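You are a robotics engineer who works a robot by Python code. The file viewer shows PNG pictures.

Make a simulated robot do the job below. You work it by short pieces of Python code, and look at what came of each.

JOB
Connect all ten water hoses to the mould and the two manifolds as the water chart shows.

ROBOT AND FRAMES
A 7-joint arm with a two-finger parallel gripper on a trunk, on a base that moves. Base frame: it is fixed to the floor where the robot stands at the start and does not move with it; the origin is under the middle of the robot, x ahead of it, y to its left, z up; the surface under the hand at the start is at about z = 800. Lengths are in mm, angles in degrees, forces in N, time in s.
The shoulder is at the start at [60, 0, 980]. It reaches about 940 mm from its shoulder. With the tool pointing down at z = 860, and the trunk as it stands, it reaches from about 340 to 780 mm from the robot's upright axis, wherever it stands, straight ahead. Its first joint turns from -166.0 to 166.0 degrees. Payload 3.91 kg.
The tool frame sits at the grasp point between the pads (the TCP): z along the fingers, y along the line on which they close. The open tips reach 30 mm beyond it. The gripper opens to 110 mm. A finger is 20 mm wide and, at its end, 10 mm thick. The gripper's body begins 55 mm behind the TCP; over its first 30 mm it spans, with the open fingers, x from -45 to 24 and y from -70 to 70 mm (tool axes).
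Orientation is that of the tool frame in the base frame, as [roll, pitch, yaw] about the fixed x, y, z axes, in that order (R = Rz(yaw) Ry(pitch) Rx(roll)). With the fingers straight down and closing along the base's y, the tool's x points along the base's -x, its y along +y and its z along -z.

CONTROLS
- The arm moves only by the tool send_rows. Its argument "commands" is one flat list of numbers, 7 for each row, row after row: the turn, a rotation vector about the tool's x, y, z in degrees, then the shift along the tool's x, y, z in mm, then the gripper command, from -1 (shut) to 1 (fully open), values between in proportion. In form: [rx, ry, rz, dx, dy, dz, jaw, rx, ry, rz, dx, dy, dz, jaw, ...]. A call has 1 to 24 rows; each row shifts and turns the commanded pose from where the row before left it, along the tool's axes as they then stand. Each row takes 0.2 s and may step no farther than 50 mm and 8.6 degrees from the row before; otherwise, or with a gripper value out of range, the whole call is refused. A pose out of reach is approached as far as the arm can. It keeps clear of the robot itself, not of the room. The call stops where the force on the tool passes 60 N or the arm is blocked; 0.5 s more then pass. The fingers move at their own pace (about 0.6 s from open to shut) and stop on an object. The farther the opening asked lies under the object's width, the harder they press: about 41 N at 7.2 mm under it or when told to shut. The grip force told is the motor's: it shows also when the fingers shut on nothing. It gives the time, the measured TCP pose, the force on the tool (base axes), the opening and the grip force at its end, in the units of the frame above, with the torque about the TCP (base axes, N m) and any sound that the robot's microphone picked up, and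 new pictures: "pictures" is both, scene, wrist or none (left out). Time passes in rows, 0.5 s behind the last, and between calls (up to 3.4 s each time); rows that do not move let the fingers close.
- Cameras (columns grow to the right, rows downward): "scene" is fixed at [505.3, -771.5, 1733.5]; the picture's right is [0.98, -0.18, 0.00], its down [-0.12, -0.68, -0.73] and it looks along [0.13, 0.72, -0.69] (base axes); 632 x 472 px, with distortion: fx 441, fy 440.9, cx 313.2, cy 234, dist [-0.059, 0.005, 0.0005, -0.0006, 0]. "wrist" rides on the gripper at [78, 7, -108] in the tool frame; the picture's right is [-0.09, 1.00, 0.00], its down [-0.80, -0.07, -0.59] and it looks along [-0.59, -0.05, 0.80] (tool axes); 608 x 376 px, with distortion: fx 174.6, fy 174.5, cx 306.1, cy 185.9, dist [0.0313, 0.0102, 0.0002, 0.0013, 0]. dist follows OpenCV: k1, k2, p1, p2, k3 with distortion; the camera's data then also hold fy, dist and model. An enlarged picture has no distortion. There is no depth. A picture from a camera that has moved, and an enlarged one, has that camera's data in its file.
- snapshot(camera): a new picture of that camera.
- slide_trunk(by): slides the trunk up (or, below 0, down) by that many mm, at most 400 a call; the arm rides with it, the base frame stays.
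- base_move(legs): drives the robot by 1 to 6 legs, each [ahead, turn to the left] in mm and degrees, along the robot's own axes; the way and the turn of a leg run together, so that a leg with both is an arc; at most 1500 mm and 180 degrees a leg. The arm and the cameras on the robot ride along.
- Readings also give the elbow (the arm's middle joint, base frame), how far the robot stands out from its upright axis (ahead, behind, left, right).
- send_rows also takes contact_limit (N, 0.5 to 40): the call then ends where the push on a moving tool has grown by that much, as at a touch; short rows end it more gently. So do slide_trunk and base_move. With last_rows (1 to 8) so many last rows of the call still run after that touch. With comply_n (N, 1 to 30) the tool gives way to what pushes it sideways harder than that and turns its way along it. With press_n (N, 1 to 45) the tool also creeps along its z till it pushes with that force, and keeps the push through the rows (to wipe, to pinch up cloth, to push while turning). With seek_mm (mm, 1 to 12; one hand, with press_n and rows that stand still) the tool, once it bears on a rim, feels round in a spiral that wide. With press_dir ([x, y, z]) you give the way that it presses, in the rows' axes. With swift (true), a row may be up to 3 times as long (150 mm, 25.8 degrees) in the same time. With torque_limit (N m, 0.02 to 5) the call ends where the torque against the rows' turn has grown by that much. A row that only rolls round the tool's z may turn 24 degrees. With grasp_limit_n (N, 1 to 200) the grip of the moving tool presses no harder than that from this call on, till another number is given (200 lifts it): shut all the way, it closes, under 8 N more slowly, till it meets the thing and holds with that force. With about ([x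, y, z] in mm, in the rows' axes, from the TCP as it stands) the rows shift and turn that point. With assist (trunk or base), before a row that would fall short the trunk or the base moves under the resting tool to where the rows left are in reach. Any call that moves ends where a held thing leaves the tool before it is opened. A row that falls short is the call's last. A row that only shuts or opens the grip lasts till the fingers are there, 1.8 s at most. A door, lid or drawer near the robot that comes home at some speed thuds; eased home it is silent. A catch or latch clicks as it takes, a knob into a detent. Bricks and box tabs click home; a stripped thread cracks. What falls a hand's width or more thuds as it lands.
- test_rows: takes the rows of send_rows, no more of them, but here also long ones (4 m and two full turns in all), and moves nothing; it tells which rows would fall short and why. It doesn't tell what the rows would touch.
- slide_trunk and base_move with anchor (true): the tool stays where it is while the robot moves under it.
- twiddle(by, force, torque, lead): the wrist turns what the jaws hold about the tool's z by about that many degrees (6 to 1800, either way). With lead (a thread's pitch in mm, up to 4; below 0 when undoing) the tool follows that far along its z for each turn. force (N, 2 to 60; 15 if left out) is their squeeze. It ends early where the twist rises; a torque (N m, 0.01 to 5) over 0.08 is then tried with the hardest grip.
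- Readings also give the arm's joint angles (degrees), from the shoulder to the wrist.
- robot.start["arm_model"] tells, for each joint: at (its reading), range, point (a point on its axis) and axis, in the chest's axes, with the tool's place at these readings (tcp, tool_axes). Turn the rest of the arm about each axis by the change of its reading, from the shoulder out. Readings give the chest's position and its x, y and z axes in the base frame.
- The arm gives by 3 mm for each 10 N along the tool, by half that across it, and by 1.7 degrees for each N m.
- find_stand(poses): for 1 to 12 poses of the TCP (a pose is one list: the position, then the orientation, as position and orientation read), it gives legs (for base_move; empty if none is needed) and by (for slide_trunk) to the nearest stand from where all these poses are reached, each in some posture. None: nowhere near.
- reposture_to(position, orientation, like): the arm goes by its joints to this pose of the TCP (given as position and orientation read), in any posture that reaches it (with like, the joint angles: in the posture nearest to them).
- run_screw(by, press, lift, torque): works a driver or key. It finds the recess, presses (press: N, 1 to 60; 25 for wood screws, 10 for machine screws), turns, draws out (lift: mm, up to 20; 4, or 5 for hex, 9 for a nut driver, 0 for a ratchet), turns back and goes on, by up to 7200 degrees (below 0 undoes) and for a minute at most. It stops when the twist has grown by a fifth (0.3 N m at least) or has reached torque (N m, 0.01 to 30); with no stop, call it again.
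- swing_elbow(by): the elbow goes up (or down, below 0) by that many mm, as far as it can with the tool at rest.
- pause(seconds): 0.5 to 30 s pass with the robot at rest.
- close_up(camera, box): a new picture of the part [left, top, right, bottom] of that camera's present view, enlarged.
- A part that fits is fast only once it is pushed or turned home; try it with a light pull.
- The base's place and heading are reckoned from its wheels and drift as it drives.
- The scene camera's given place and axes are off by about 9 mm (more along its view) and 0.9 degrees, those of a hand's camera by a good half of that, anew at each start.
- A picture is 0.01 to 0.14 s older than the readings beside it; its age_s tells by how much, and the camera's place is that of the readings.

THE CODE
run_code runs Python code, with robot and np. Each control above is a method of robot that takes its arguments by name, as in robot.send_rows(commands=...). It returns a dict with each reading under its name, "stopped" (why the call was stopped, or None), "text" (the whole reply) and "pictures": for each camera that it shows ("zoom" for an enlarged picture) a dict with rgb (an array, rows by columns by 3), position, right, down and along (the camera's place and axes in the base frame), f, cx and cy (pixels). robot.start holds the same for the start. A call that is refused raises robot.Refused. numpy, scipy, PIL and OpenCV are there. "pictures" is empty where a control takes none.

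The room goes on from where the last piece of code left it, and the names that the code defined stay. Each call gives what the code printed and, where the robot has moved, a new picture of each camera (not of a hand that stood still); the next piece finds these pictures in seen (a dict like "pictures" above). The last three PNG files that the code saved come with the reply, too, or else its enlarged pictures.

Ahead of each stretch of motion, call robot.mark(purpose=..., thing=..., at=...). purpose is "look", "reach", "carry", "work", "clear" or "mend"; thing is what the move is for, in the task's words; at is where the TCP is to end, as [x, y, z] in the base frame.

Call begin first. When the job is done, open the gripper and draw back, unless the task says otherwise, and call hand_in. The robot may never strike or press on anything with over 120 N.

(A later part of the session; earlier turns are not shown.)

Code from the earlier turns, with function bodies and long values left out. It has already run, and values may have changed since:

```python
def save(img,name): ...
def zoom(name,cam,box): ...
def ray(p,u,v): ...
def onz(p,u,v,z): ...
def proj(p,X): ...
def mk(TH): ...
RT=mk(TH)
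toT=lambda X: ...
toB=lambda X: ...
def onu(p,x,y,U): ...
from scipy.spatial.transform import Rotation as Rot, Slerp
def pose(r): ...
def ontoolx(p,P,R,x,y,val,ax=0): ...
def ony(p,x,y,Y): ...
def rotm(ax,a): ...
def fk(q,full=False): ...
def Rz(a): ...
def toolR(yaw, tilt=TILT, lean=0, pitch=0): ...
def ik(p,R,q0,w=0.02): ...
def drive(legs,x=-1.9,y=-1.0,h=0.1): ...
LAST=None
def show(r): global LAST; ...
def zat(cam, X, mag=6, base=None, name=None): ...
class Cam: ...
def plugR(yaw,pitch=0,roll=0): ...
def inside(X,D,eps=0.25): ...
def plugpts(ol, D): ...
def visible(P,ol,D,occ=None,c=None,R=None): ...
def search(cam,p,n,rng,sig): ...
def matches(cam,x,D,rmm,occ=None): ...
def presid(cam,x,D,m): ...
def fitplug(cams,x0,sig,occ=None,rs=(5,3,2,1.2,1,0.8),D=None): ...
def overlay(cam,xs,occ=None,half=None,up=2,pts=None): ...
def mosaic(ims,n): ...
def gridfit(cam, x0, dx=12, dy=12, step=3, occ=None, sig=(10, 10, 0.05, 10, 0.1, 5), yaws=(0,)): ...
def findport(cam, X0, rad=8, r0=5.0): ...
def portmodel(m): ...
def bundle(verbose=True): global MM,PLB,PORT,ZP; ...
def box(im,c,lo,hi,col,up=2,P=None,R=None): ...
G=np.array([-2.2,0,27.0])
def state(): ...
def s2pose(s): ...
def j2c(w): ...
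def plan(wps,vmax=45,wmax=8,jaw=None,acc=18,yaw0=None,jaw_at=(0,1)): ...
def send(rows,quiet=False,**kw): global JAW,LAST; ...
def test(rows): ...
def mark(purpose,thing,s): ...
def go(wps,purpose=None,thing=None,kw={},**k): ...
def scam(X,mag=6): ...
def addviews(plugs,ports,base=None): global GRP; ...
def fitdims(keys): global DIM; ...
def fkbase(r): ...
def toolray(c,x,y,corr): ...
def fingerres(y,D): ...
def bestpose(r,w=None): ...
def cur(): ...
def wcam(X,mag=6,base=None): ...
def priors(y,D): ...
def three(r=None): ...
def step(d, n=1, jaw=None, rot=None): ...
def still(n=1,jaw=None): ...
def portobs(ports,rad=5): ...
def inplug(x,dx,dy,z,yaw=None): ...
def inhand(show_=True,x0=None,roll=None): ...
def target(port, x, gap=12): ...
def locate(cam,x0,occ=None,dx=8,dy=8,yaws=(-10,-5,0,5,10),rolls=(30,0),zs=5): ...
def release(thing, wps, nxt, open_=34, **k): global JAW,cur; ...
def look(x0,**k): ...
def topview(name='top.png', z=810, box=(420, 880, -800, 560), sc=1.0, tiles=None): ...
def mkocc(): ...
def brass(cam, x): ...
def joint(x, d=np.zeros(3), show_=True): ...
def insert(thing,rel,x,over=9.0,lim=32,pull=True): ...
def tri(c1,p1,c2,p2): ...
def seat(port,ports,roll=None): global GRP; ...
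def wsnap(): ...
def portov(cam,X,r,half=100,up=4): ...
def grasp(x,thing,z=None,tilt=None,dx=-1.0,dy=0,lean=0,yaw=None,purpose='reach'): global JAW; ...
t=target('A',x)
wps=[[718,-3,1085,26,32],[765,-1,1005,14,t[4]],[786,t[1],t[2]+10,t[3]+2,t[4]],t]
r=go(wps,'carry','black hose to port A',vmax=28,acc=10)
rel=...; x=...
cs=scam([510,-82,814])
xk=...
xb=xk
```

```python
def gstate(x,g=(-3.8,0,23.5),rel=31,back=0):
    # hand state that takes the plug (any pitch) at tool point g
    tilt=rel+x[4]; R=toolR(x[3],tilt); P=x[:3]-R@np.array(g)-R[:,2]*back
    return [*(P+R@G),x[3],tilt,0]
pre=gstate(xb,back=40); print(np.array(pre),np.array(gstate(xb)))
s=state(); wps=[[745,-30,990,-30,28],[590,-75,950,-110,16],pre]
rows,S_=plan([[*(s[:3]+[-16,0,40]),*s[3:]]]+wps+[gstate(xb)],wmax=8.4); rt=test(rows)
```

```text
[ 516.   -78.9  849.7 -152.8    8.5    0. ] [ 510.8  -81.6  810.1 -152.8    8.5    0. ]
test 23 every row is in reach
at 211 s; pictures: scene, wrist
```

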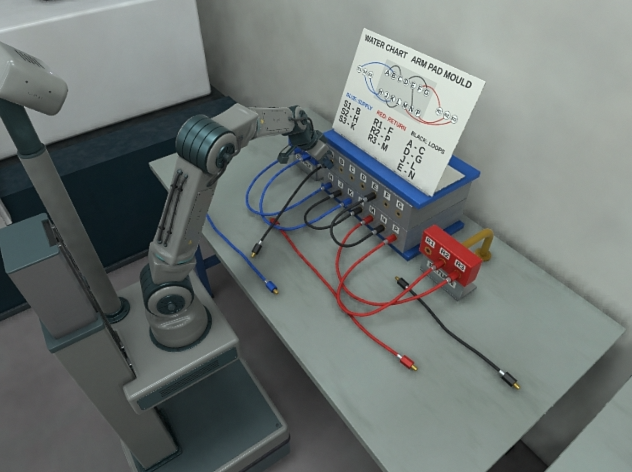

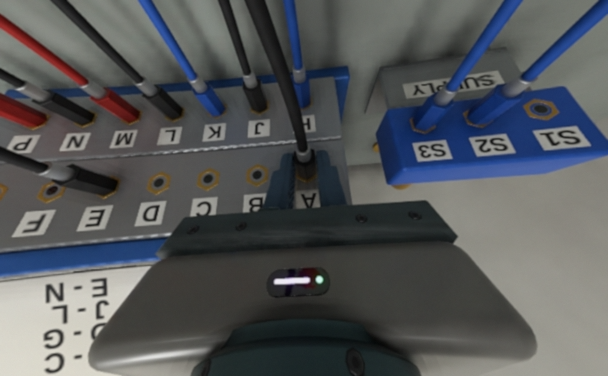

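```python
release('black hose at A',wps,'black hose for A-C, second plug',open_=34,wmax=8.4)
def look2(x0,rolls=None):
    c=wcam(x0[:3],4.5); occ=mkocc(); x=locate(c,x0,occ,rolls=rolls or (x0[5],),zs=4,dx=8,dy=8); cs=scam(x[:3])
    if brass(cs,x)>.4:
        x,e,n=fitplug([c,cs],x,(10,10,10,5,5,10),occ,rs=(2,1.2,1,.8,.6)); print('both',x,round(e,2))
    save(mosaic([overlay(c,[x],occ,half=350),overlay(cs,[x],occ,half=350,up=3)],2),'o2.png'); return x
xb=look2(xb)
```

```text
22 rows
t 217.1 T [522.5 -74.3 874.8] ori [-179.9, 8.1, 52.0] F [-0.2 -0.8  0.4] tq [ 1. -3. -2.] open 34.3 gf 0.0 stop None q [6.1, 0.8, 21.4, 130.7, -2.2, 56.7, 169.7] trunk [-347.0, 263.0]
    joints allow a turn about the tool's z of: [0.0, -340.0]
   state [ 517.5  -77.9  849.5 -152.9    8.2   -0.2]
located [ 510.2  -81.5  813.8 -153.6  -24.7   39.6] score 0.73
both [ 510.   -81.6  813.5 -153.7  -24.7   39.8] 0.46
at 217 s; pictures: scene, wrist, o2.png
```

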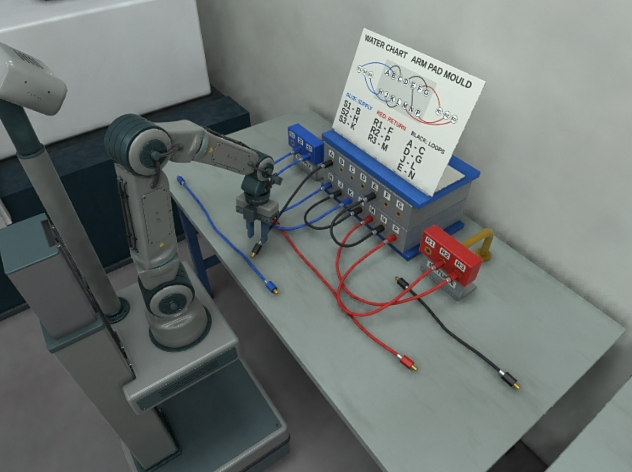

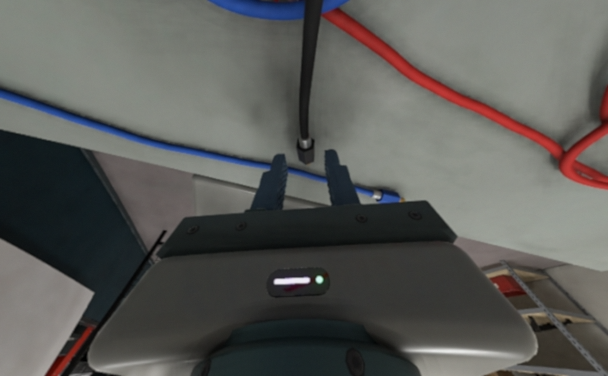

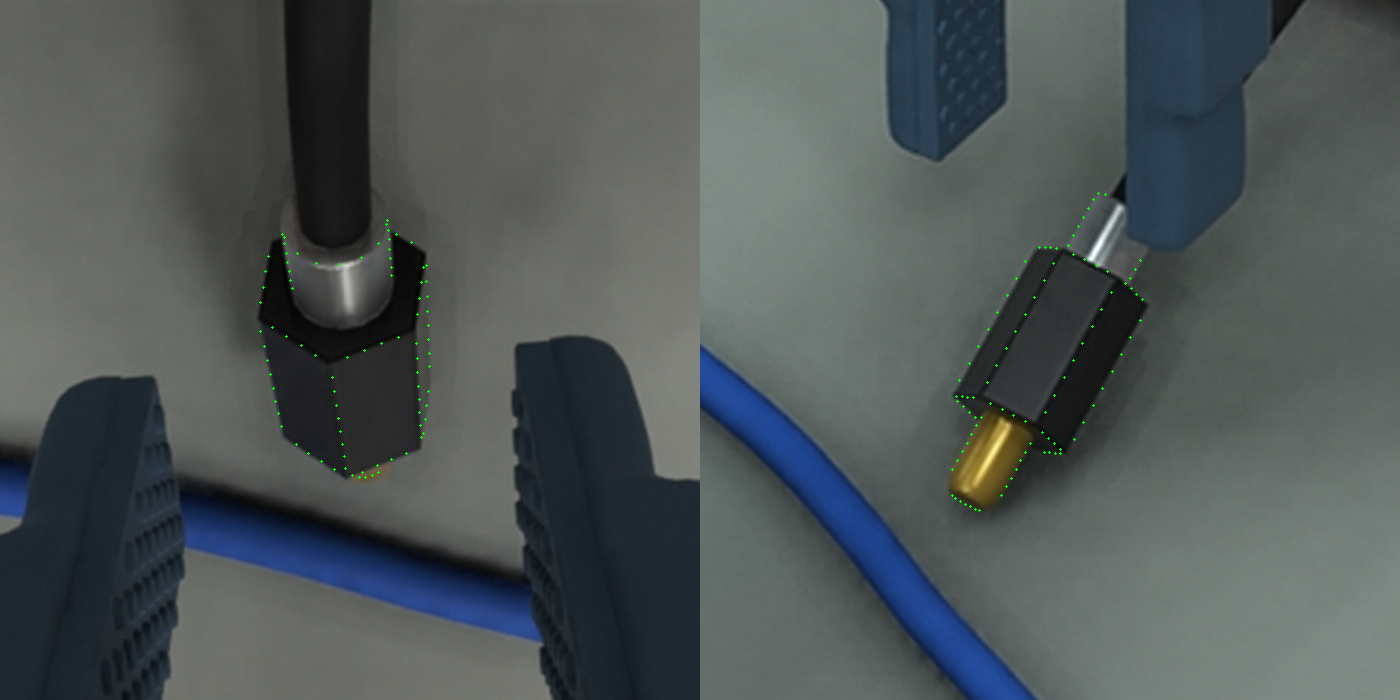

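```python
def grasp2(x,thing,rel=32,g=(-3.8,0,23.0),dyaw=0):
    t=gstate(x,g,rel); t[3]+=dyaw; m=gstate(x,g,rel,back=16); m[3]+=dyaw
    rows,_=plan([m,t],vmax=16,acc=7,yaw0=t[3]); mark('reach',thing,t)
    r=send(np.vstack([rows,still(1),still(1,0),still(1,0)]))
    return joint(inhand(False))
x=grasp2(xb,'black hose for A-C, second plug',dyaw=1)
```

```text
t 218.9 T [517.1 -77.3 836.3] ori [179.9, 7.6, 52.0] F [-0.1  0.3 -0.1] tq [-3.  3.  1.] open 18.6 gf 40.4 stop None q [5.5, 4.1, 21.4, 135.1, -4.0, 48.6, 171.8] trunk [-347.0, 263.0]
    mean force: [-0.23, 0.03, 0.11] | joints allow a turn about the tool's z of: [0.0, -360.0]
   state [ 511.6  -79.2  810.7 -152.9    7.6    0. ]
plug [ 511.6  -78.9  817.3 -153.1  -25.1  -16.9] score 0.71 0.38 64 in tool [-2.9 -0.2 20.4]
joint [ 509.1  -80.1  814.3 -152.7  -24.5  -18.8] 0.66 in tool [-5.2 -0.3 23.8]
at 219 s; pictures: scene, wrist, o1.png
```

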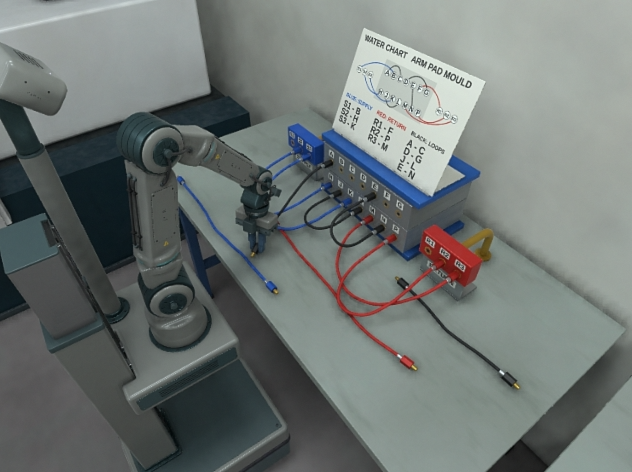

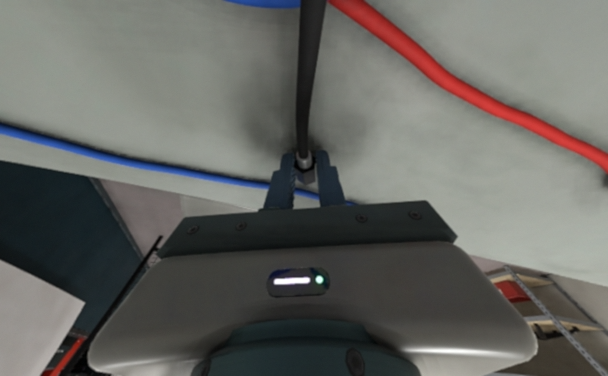

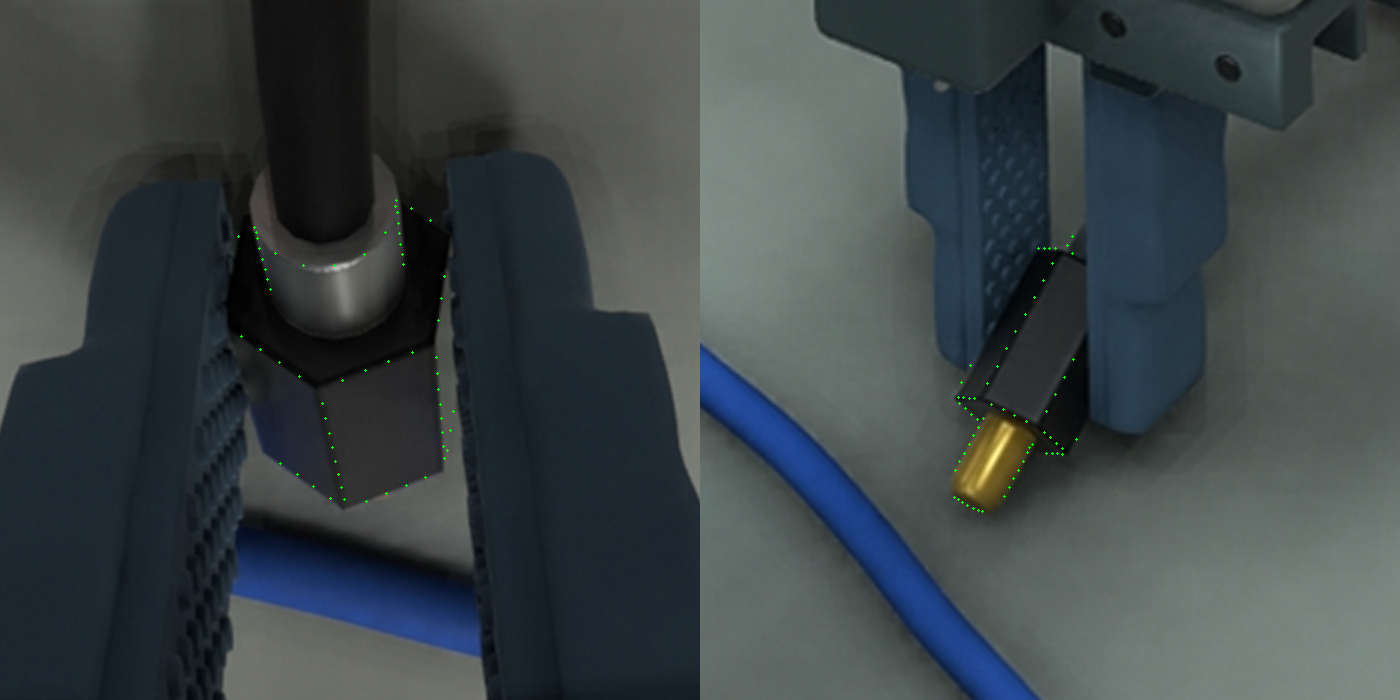

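```python
t=target('C',x); print(np.array(t))
wps=[[520,-90,845,-146,10],[595,-170,930,-98,22],[690,-158,975,-48,30],[760,t[1]-9,t[2]+12,t[3]-7,t[4]],t]
r=go(wps,'carry','black hose to port C',vmax=36,acc=12,wmax=8.4)
if not r['stopped']: rel,x,new=seat('C',['B','D','F','G'])
```

```text
[ 793.5 -101.6  938.1    0.8   32.1    0. ]
21 rows
t 223.6 T [ 776.5 -102.1  957.8] ori [179.5, 32.2, -154.5] F [-0.4 -1.3 -0.1] tq [-0.  2.  2.] open 18.6 gf 40.8 stop None q [19.3, 13.1, 28.9, 107.3, -18.7, 30.2, 20.2] trunk [-347.0, 263.0]
    joints allow a turn about the tool's z of: [220.0, -230.0]
   state [ 792.7 -101.8  936.4    0.8   32.2    0.4]
C [ 0.  -0.2  0.8] 4.71 0.19 BAD; B [ 0.  -0.2  0.6] 4.92 0.05 ; D [ 0.  -0.3  0.5] 4.86 0.05 ; F [ 0.  -0.4  0.4] 4.87 0.05 ; G [ 0.  -0.4  0.4] 4.85 0.04 ; 
fit [-0.11, -0.18, 0.41, 0.02, -0.04, -0.03] res [-0.1 -0.1  0.1 -0.1  0.2  0.  -0.1  0.1]
plug [ 790.7 -102.1  942.2    0.9   -0.1   44.7] score 0.76 0.32 64 in tool [-3.6 -0.2 21.1]
cam shift [-0.1 -0.3  0.5] port-tip (along, left, up) [15.49, -0.17, 0.85] yaw -0.1 pitch -0.1
joint [ 792.1 -102.2  941.5    0.6    0.1   43.9] 0.46 in tool [-4.5 -0.3 22.4]
cam shift [-0.1 -0.3  0.5] port-tip (along, left, up) [14.08, 0.12, 1.42] yaw -0.3 pitch 0.1
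at 224 s; pictures: scene, wrist, o2.png, o1.png
```

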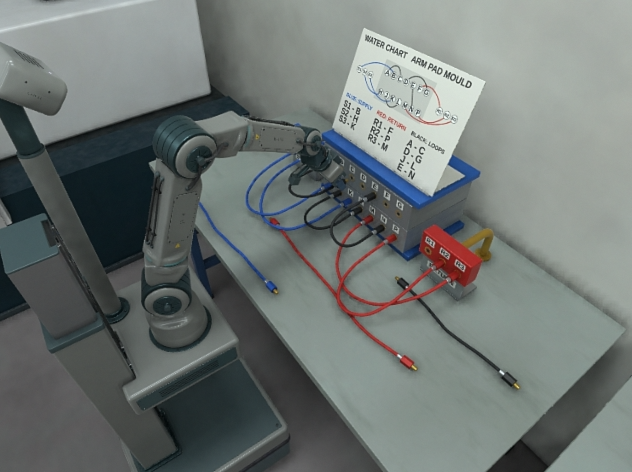

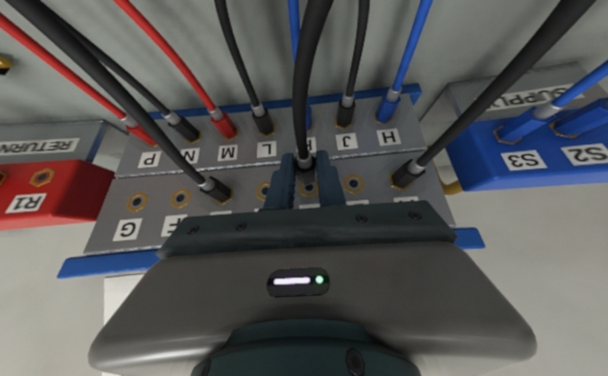

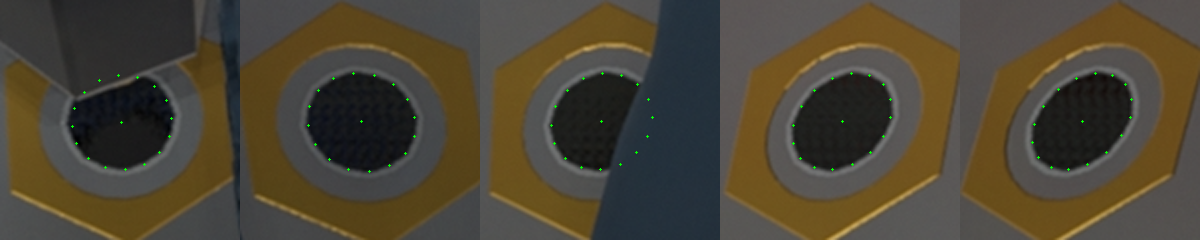

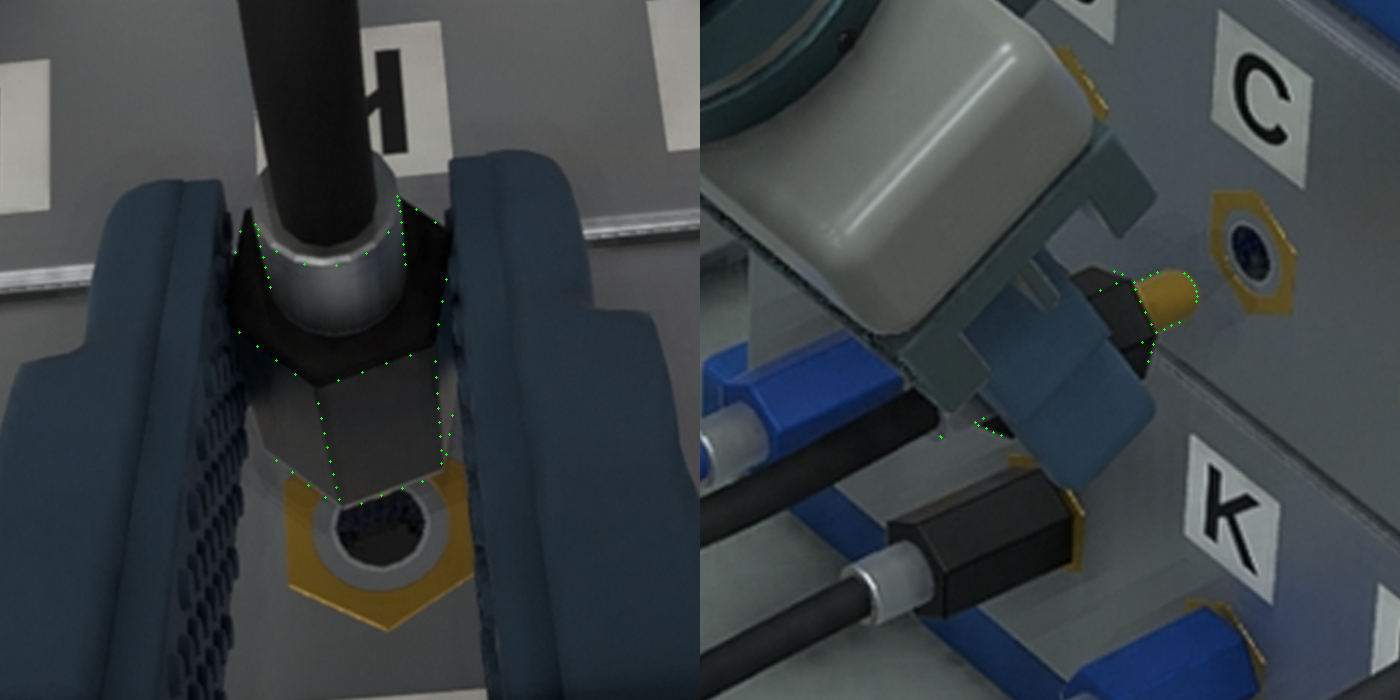

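```python
ok=insert('black hose into port C',rel,x)
cs=scam([778,-765,809]); xk4=locate(cs,np.array([778,-765,809.3,-89,0]),rolls=(30,),zs=.3,dx=8,dy=8)
for tilt,lean in ((32,0),(36,0),(36,5),(40,0)):
    P,R=s2pose(np.array([*xk4[:2],ZP,xk4[3],tilt,lean])); 
    f=robot.find_stand(poses=[[*map(float,toB(P)),*map(float,Rot.from_matrix(RT@R).as_euler('xyz',degrees=True))]]); print(tilt,lean,f['text'])
topview()
```

```text
t 225.7 T [ 805.2 -101.6  959.9] ori [179.6, 31.2, -154.7] F [-23.   -1.4  -1.5] tq [-7. 30. -1.] open 18.5 gf 40.8 stop None q [17.2, 17.9, 27.8, 100.3, -20.5, 34.0, 20.6] trunk [-347.0, 263.0]
    joints allow a turn about the tool's z of: [210.0, -220.0] | heard: snap
   state [ 821.  -101.5  938.4    0.7   31.2    0.3]
advance 28.4 of 28.1 snap True
t 226.8 T [ 803.4 -103.2  959. ] ori [179.4, 32.6, -154.6] F [12.3 -0.7 -0.7] tq [  1. -15.   7.] open 18.5 gf 40.9 stop None q [17.5, 16.7, 27.6, 102.3, -20.5, 31.5, 20.8] trunk [-347.0, 263.0]
    mean force: [10.34, 5.57, -2.15] | joints allow a turn about the tool's z of: [220.0, -220.0]
   state [ 820.5 -101.9  937.9    0.9   32.6    0.5]
pull: moved -0.5 force 11.7
located [ 777.6 -765.3  809.2  -88.9   -0.4   28.2] score 0.69
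32 0 legs: [[0.0, -63.4], [167.7, 0.0], [0.0, 63.4]]
by: 0.0
36 0 legs: [[0.0, -63.4], [167.7, 0.0], [0.0, 63.4]]
by: 0.0
36 5 legs: [[0.0, -63.4], [167.7, 0.0], [0.0, 63.4]]
by: 0.0
40 0 legs: [[0.0, -63.4], [167.7, 0.0], [0.0, 63.4]]
by: 0.0
at 227 s; pictures: scene, wrist, top.png
```

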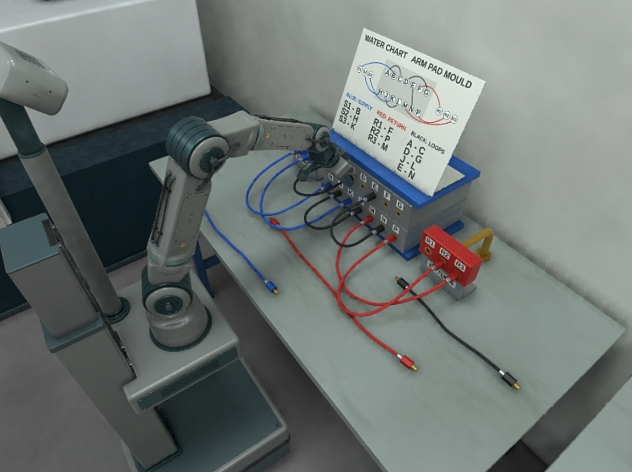

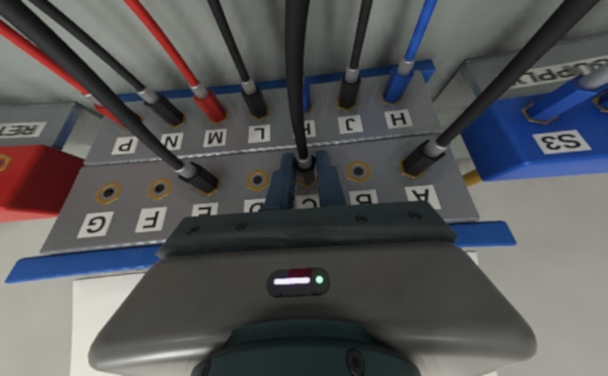

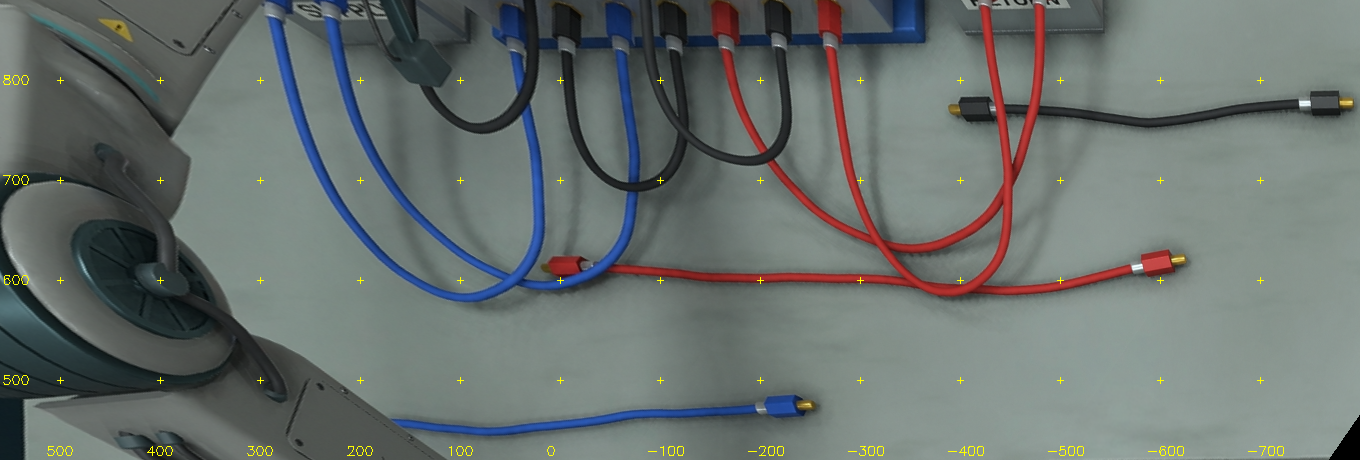

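```python
xb=np.r_[458,368,ZP,90,0,30]
s=state(); wps=[[730,-30,1000,14],[520,260,940,70],inplug(xb,-8,0,ZP+35)]
rows,S_=plan([[*(s[:3]+[-16,0,40]),*s[3:]]]+wps+[inplug(xb,0,0,ZP)]); rt=test(rows)
if 'every row is in reach' in rt['text']:
    release('black hose at C',wps,'blue hose for S1-B, first plug',open_=34)
    xb=look(xb,rolls=(30,),dx=10,dy=10)
```

```text
test 17 every row is in reach
16 rows
t 231.4 T [455.6 340.7 860.9] ori [-179.9, 29.8, -65.0] F [ 0.1 -0.  -0.2] tq [-1. -3. -2.] open 33.5 gf 0.0 stop None q [-23.8, 25.7, 44.6, 112.5, -10.8, 21.9, -19.8] trunk [-347.0, 263.0]
    joints allow a turn about the tool's z of: [240.0, -200.0]
   state [455.6 355.9 839.8  90.   29.8  -0.2]
located [458.8 364.2 808.3  91.5   0.4  27.7] score 0.65
at 231 s; pictures: scene, wrist, o2.png
```

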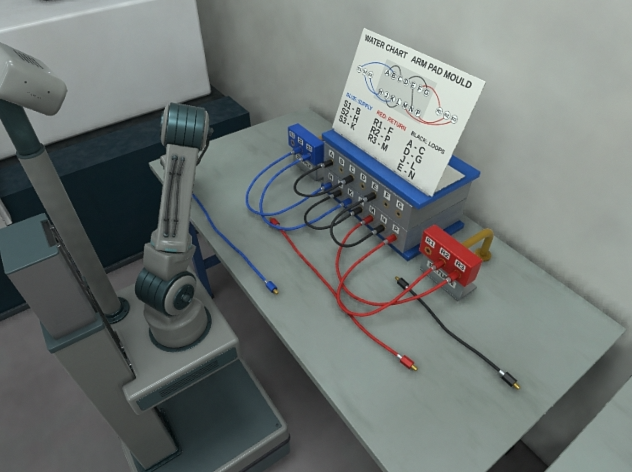

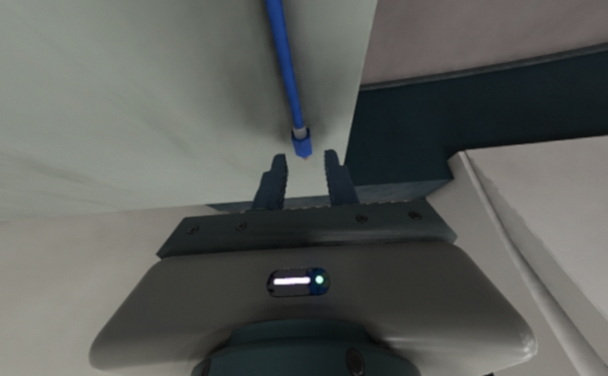

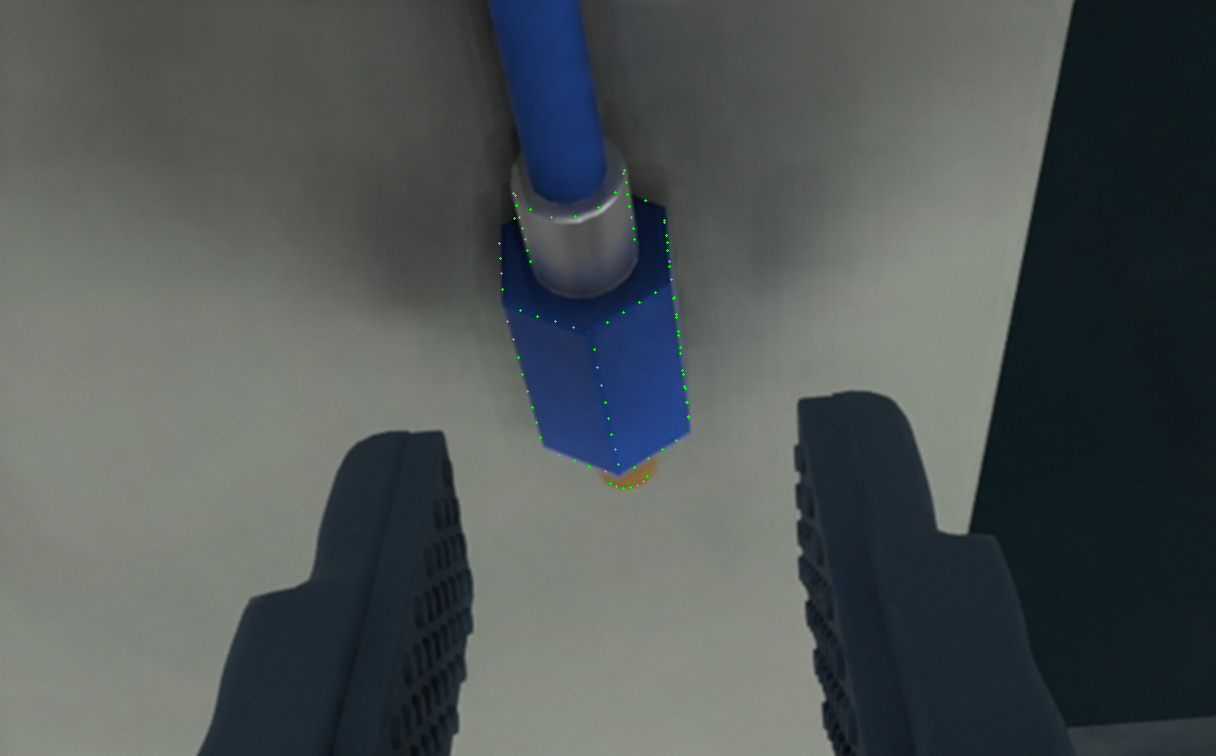

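```python
x=grasp(xb,'blue hose for S1-B, first plug')
g=cur()[1].T@(x[:3]-cur()[0])
if 16<LAST['opening']<21 and g[2]<27.5:
    x[:3]+=cur()[1]@np.array([-1.0,0,1.5]); t=target('S1',x); print(np.array(t))
    wps=[[468,366,848,90],[580,355,960,70],[700,310,985,42],[765,t[1]+14,t[2]+18,t[3]+9,t[4]],t]
    r=go(wps,'carry','blue hose to port S1',vmax=36,acc=11)
    if not r['stopped']: rel,x,new=seat('S1',['B','D','F'])
    topview()
```

```text
t 234.6 T [458.6 350.5 830.1] ori [179.8, 30.1, -63.8] F [-0.4 -0.1 -0.2] tq [-2. -1.  0.] open 19.6 gf 41.1 stop None q [-26.1, 30.1, 42.2, 112.0, -13.0, 18.8, -20.4] trunk [-348.0, 262.0]
    mean force: [0.39, -0.25, 0.79] | joints allow a turn about the tool's z of: [250.0, -200.0] | a touch in row 8; it went on from row 9
   state [458.2 365.1 809.4  91.5  30.1   0.1]
plug [458.5 362.  810.1  91.   -1.2  31.9] score 0.74 0.36 80 in tool [ 0.2 -0.3 24.9]
[790.5 218.4 900.5   1.3  31.3   0. ]
17 rows
t 238.5 T [775.8 217.9 921.1] ori [-179.7, 31.3, -153.7] F [-0.1  0.  -0.9] tq [0. 1. 4.] open 19.6 gf 40.8 stop None q [-38.3, 32.4, 1.9, 81.3, -29.1, 44.6, 55.3] trunk [-348.0, 262.0]
    joints allow a turn about the tool's z of: [170.0, -250.0]
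   state [792.5 218.1 900.4   1.4  31.3  -0.2]
S1 [ 0.  -1.4  1. ] 4.9 0.05 ; B [ 0.  -1.6  0.8] 4.72 0.12 ; D [ 0.   1.7 -0.7] 6.34 0.6 BAD; F [ 0.   0.5 -2.2] 2.38 0.25 BAD; 
fit [0.26, -1.04, 0.52, -0.01, -0.08, -0.1] res [ 0.2 -0.2 -0.   0. ]
plug [789.7 217.8 900.8   1.6   1.9  29.9] score 0.7 0.38 86 in tool [-0.1 -0.3 25.2]
cam shift [ 0.4 -1.4  0.8] port-tip (along, left, up) [11.55, -1.4, -0.75] yaw 0.8 pitch 1.9
joint [790.2 217.7 900.6   1.5   1.8  30.3] 0.25 in tool [-0.3 -0.3 25.7]
cam shift [ 0.4 -1.4  0.8] port-tip (along, left, up) [11.09, -1.31, -0.38] yaw 0.7 pitch 1.8
at 238 s; pictures: scene, wrist, o2.png, o1.png, top.png
```

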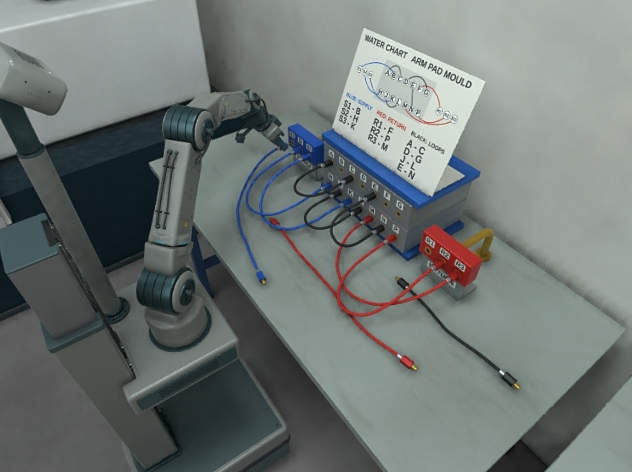

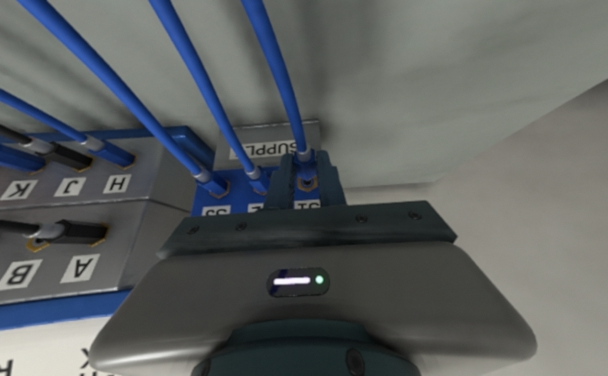

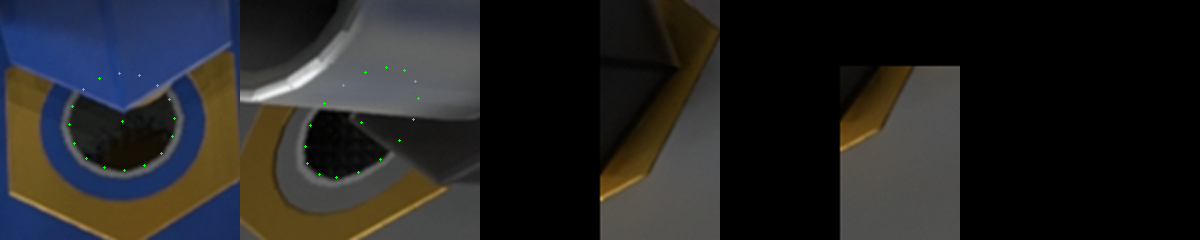

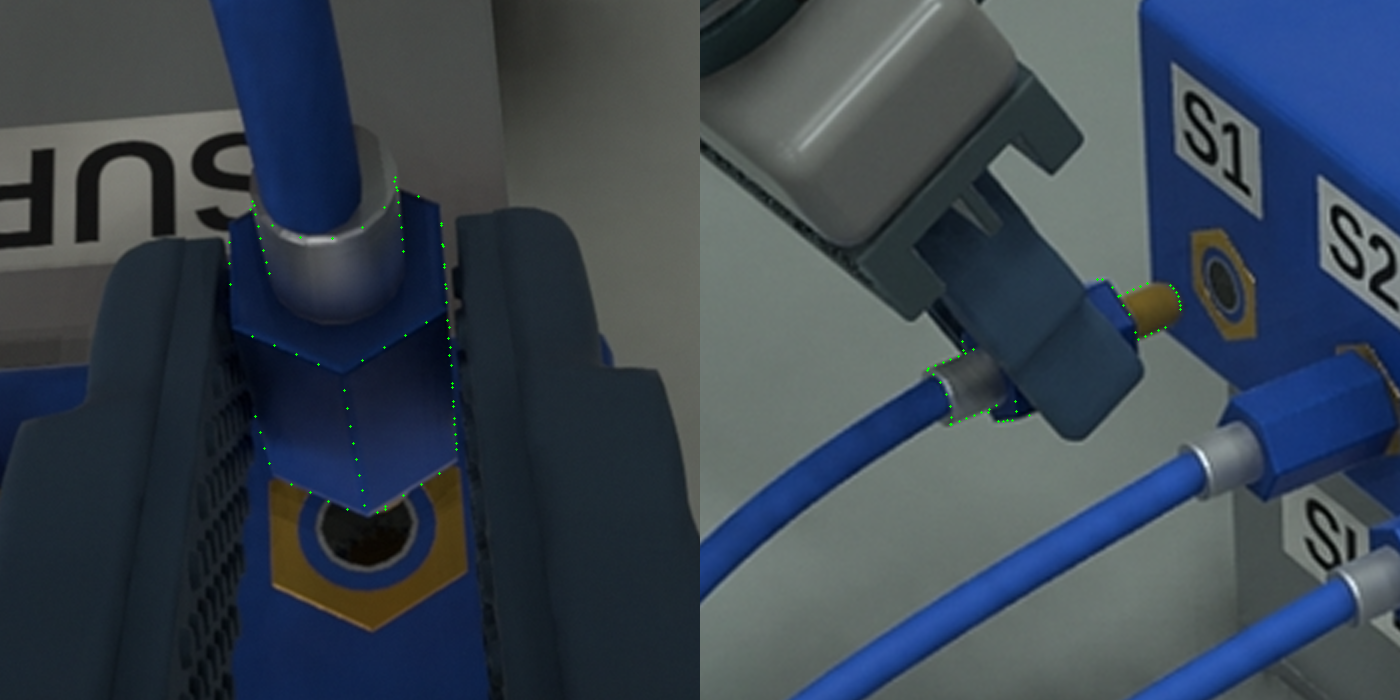

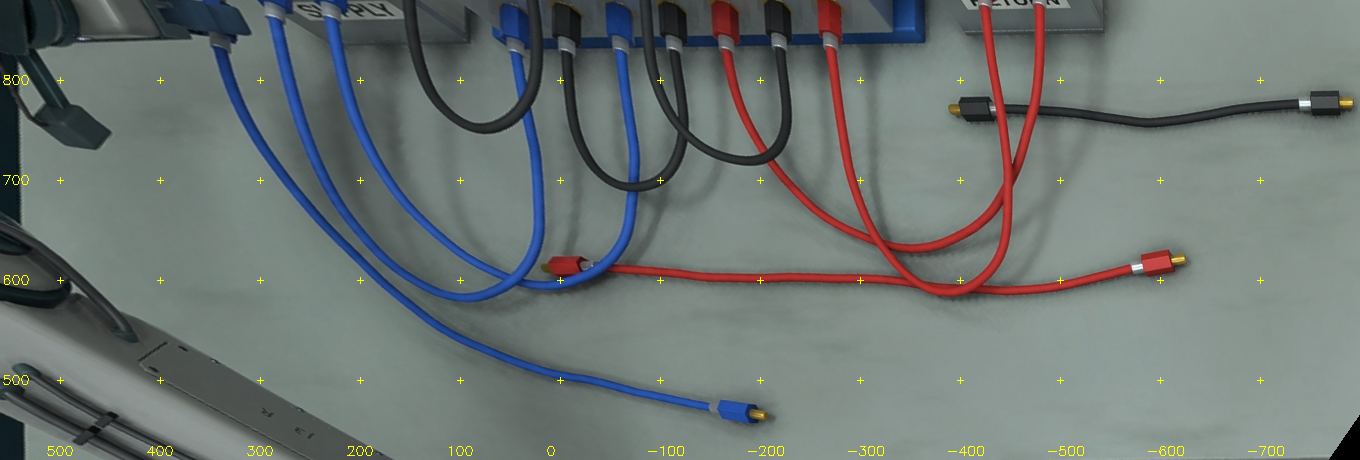

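```python
ok=insert('blue hose into port S1',rel,x)
wsnap(); cs=scam([470,-175,810]); xb=locate(cs,np.array([470,-172,809.3,-102,0]),rolls=(30,0),zs=.5,dx=16,dy=20); save(overlay(cs,[xb],half=300,up=2),'o1.png')
s=state(); wps=[[730,170,985,-18],[540,-80,930,-85],inplug(xb,-6,0,ZP+32)]
rows,S_=plan([[*(s[:3]+[-16,0,40]),*s[3:]]]+wps+[inplug(xb,0,0,ZP-2)]); rt=test(rows)
```

```text
t 240.5 T [803.7 219.5 923.5] ori [-179.9, 28.3, -154.1] F [-22.   -0.1  -3.1] tq [ 1. 38.  3.] open 19.6 gf 41.0 stop None q [-34.8, 36.9, 4.1, 72.6, -25.1, 49.9, 49.5] trunk [-348.0, 262.0]
    joints allow a turn about the tool's z of: [170.0, -240.0] | heard: snap
   state [818.1 218.4 901.8   1.   28.3  -0.1]
advance 25.6 of 25.1 snap True
t 241.6 T [802.5 217.4 921.7] ori [179.7, 29.9, -154.3] F [7.5 3.7 0.9] tq [ 11. -22.  21.] open 19.6 gf 40.9 stop None q [-35.8, 35.8, 3.2, 74.9, -26.4, 47.5, 51.3] trunk [-348.0, 262.0]
    mean force: [3.83, 7.13, 0.63] | joints allow a turn about the tool's z of: [170.0, -240.0]
   state [817.9 218.1 900.8   1.   29.9   0.2]
pull: moved -0.2 force 6.5
located [ 467.  -175.   809.3 -107.     0.3  -20.1] score 0.78
test 18 every row is in reach
at 242 s; pictures: scene, wrist, o1.png
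```

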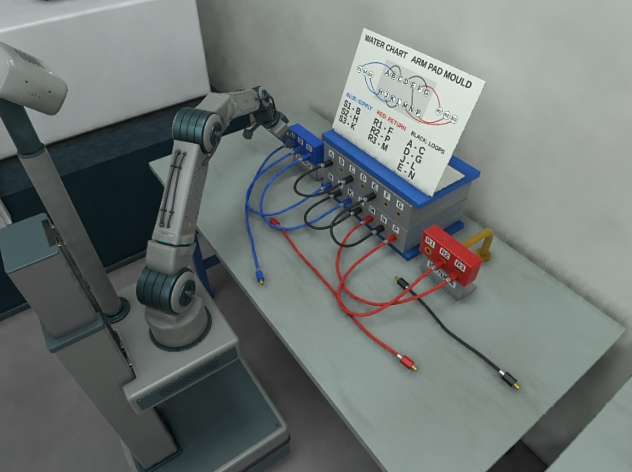

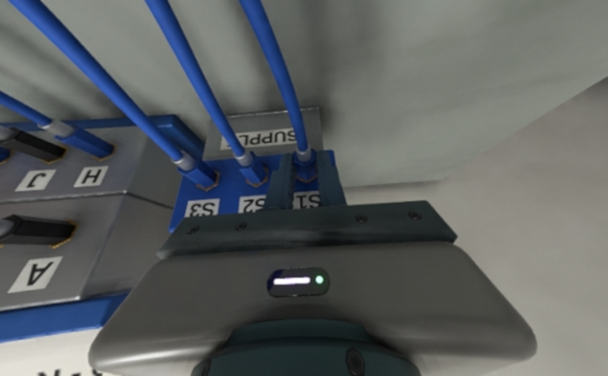

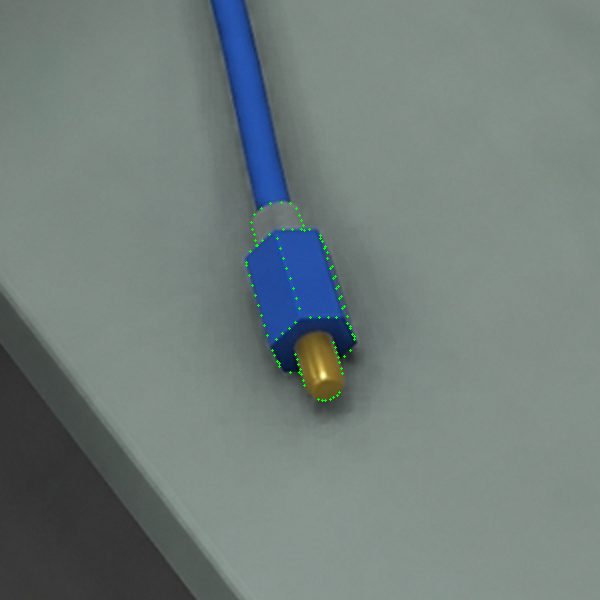

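```python
xb[5]=40
release('blue hose at S1',wps,'blue hose for S1-B, second plug',open_=34)
xb=look(xb,rolls=(40,))
```

```text
17 rows
t 246.3 T [ 472.2 -154.   862.4] ori [-179.8, 29.8, 98.0] F [ 0.3 -1.2  0.2] tq [4. 1. 1.] open 34.2 gf 0.1 stop None q [-36.9, -0.6, -18.2, 140.6, -27.5, 61.5, 143.5] trunk [-348.0, 262.0]
    joints allow a turn about the tool's z of: [20.0, -310.0]
   state [ 468.9 -168.8  840.3 -106.8   29.8   -0.1]
located [ 466.7 -175.5  811.  -107.5    0.2   42.3] score 0.76
at 246 s; pictures: scene, wrist, o2.png
```

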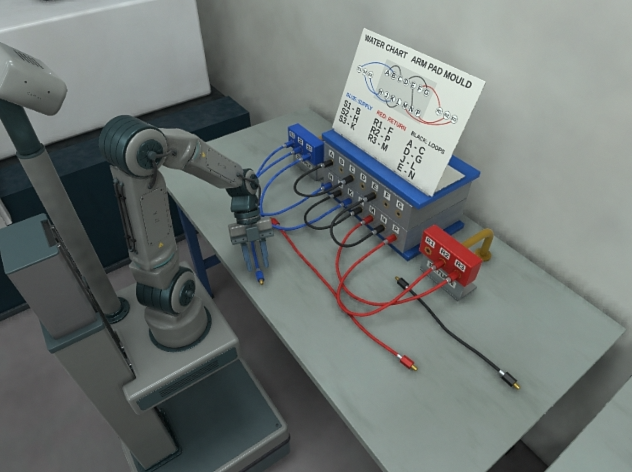

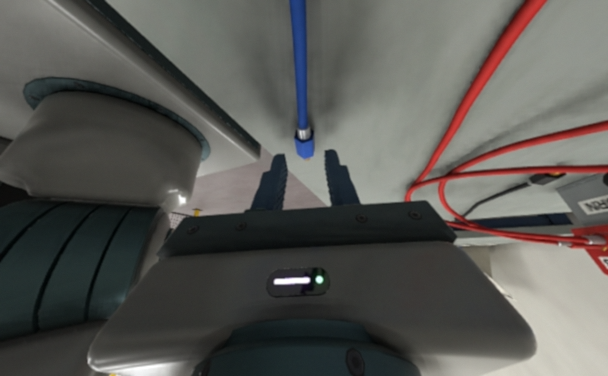

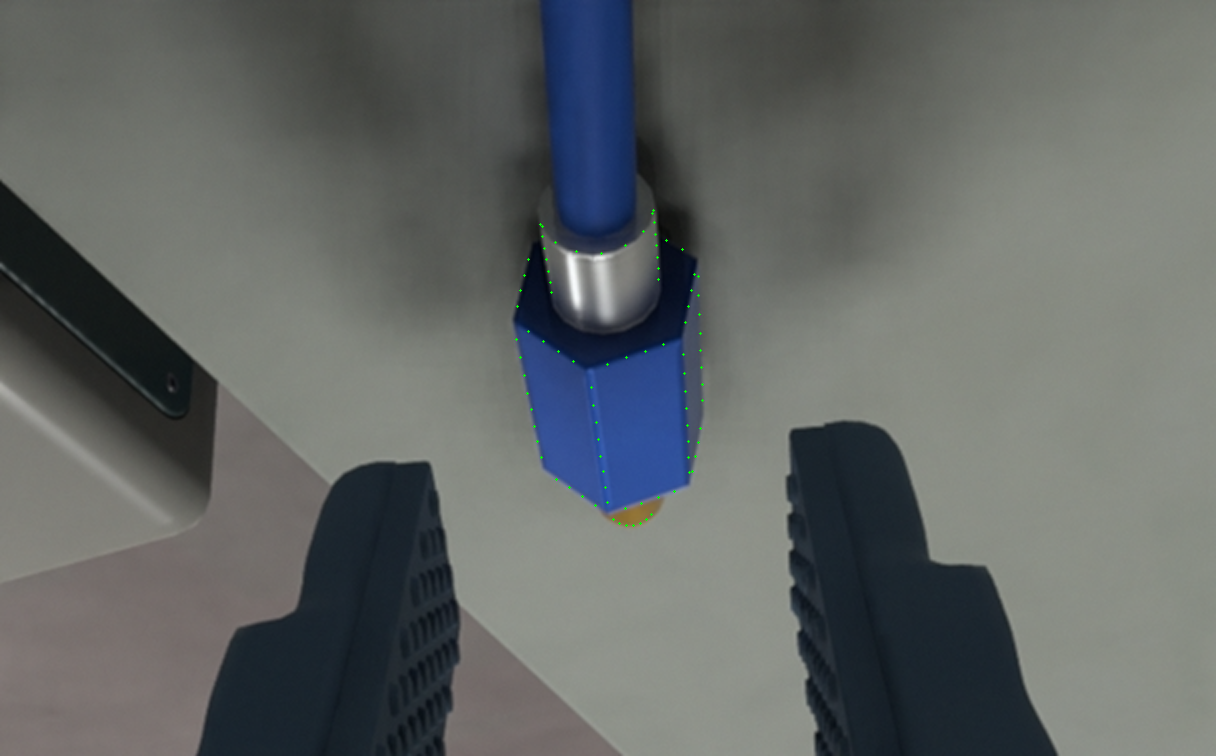

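```python
x=grasp(xb,'blue hose for S1-B, second plug',tilt=31)
x=joint(x); g=cur()[1].T@(x[:3]-cur()[0])
if 16<LAST['opening']<21 and g[2]<28:
    t=target('B',x); print(np.array(t))
    wps=[[476,-178,848,-104,31],[590,-150,960,-70,31],[700,-85,1000,-28,t[4]],[768,t[1]-2,t[2]+24,t[3]-4,t[4]],[787,t[1],t[2]+3,t[3],t[4]],t]
    r=go(wps,'carry','blue hose to port B',vmax=36,acc=11,wmax=8.4)
    if not r['stopped']: rel,x,new=seat('B',['D','F','G'])
    topview()
```

```text
t 249.4 T [ 472.3 -159.5  831. ] ori [180.0, 31.0, 97.1] F [-0.3 -0.1  0.1] tq [-2.  2. -3.] open 18.8 gf 41.2 stop None q [-36.1, 4.3, -18.5, 142.7, -28.8, 55.8, 146.4] trunk [-348.0, 262.0]
    mean force: [-0.32, 0.23, 0.43] | joints allow a turn about the tool's z of: [20.0, -320.0] | a touch in row 8; it went on from row 9
   state [ 467.  -174.4  809.4 -107.8   31.    -0. ]
plug [ 467.5 -172.   811.5 -107.6   -1.    43.9] score 0.76 0.26 67 in tool [-1.2 -0.3 23.9]
joint [ 467.9 -170.8  812.1 -107.6   -1.2   43.4] 0.55 in tool [-0.5 -0.2 22.8]
[797.2 -51.7 939.8   0.8  32.2   0. ]
18 rows
t 253.5 T [783.4 -51.3 962. ] ori [179.9, 32.4, -154.2] F [ 0.7  0.2 -0.6] tq [-0. -1.  1.] open 18.8 gf 41.3 stop None q [-24.4, 13.8, -14.4, 104.1, -4.1, 30.6, 13.2] trunk [-348.0, 262.0]
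    joints allow a turn about the tool's z of: [210.0, -230.0]
   state [799.3 -50.5 940.6   1.1  32.4   0. ]
B [ 0.  -0.4  1. ] 4.9 0.05 ; D [ 0. -0.  1.] 4.85 0.04 ; F [0.  0.3 0.8] 4.84 0.04 ; G [0.  0.4 0.9] 4.82 0.04 ; 
fit [0.5, -0.35, 0.45, 0.01, -0.08, -0.01] res [ 0.2 -0.1 -0.  -0.3 -0.   0.2 -0.   0. ]
plug [797.6 -50.8 942.6   0.8   1.3 -16. ] score 0.68 0.34 67 in tool [-1.9 -0.2 24.4]
cam shift [ 0.6 -0.4  0.7] port-tip (along, left, up) [8.4, -1.44, -0.15] yaw -0.1 pitch 1.3
joint [798.2 -50.9 942.2   0.6   1.1 -16.9] 0.44 in tool [-2.1 -0.3 25. ]
cam shift [ 0.6 -0.4  0.7] port-tip (along, left, up) [7.84, -1.21, 0.31] yaw -0.3 pitch 1.1
at 253 s; pictures: scene, wrist, o2.png, o1.png, top.png
```

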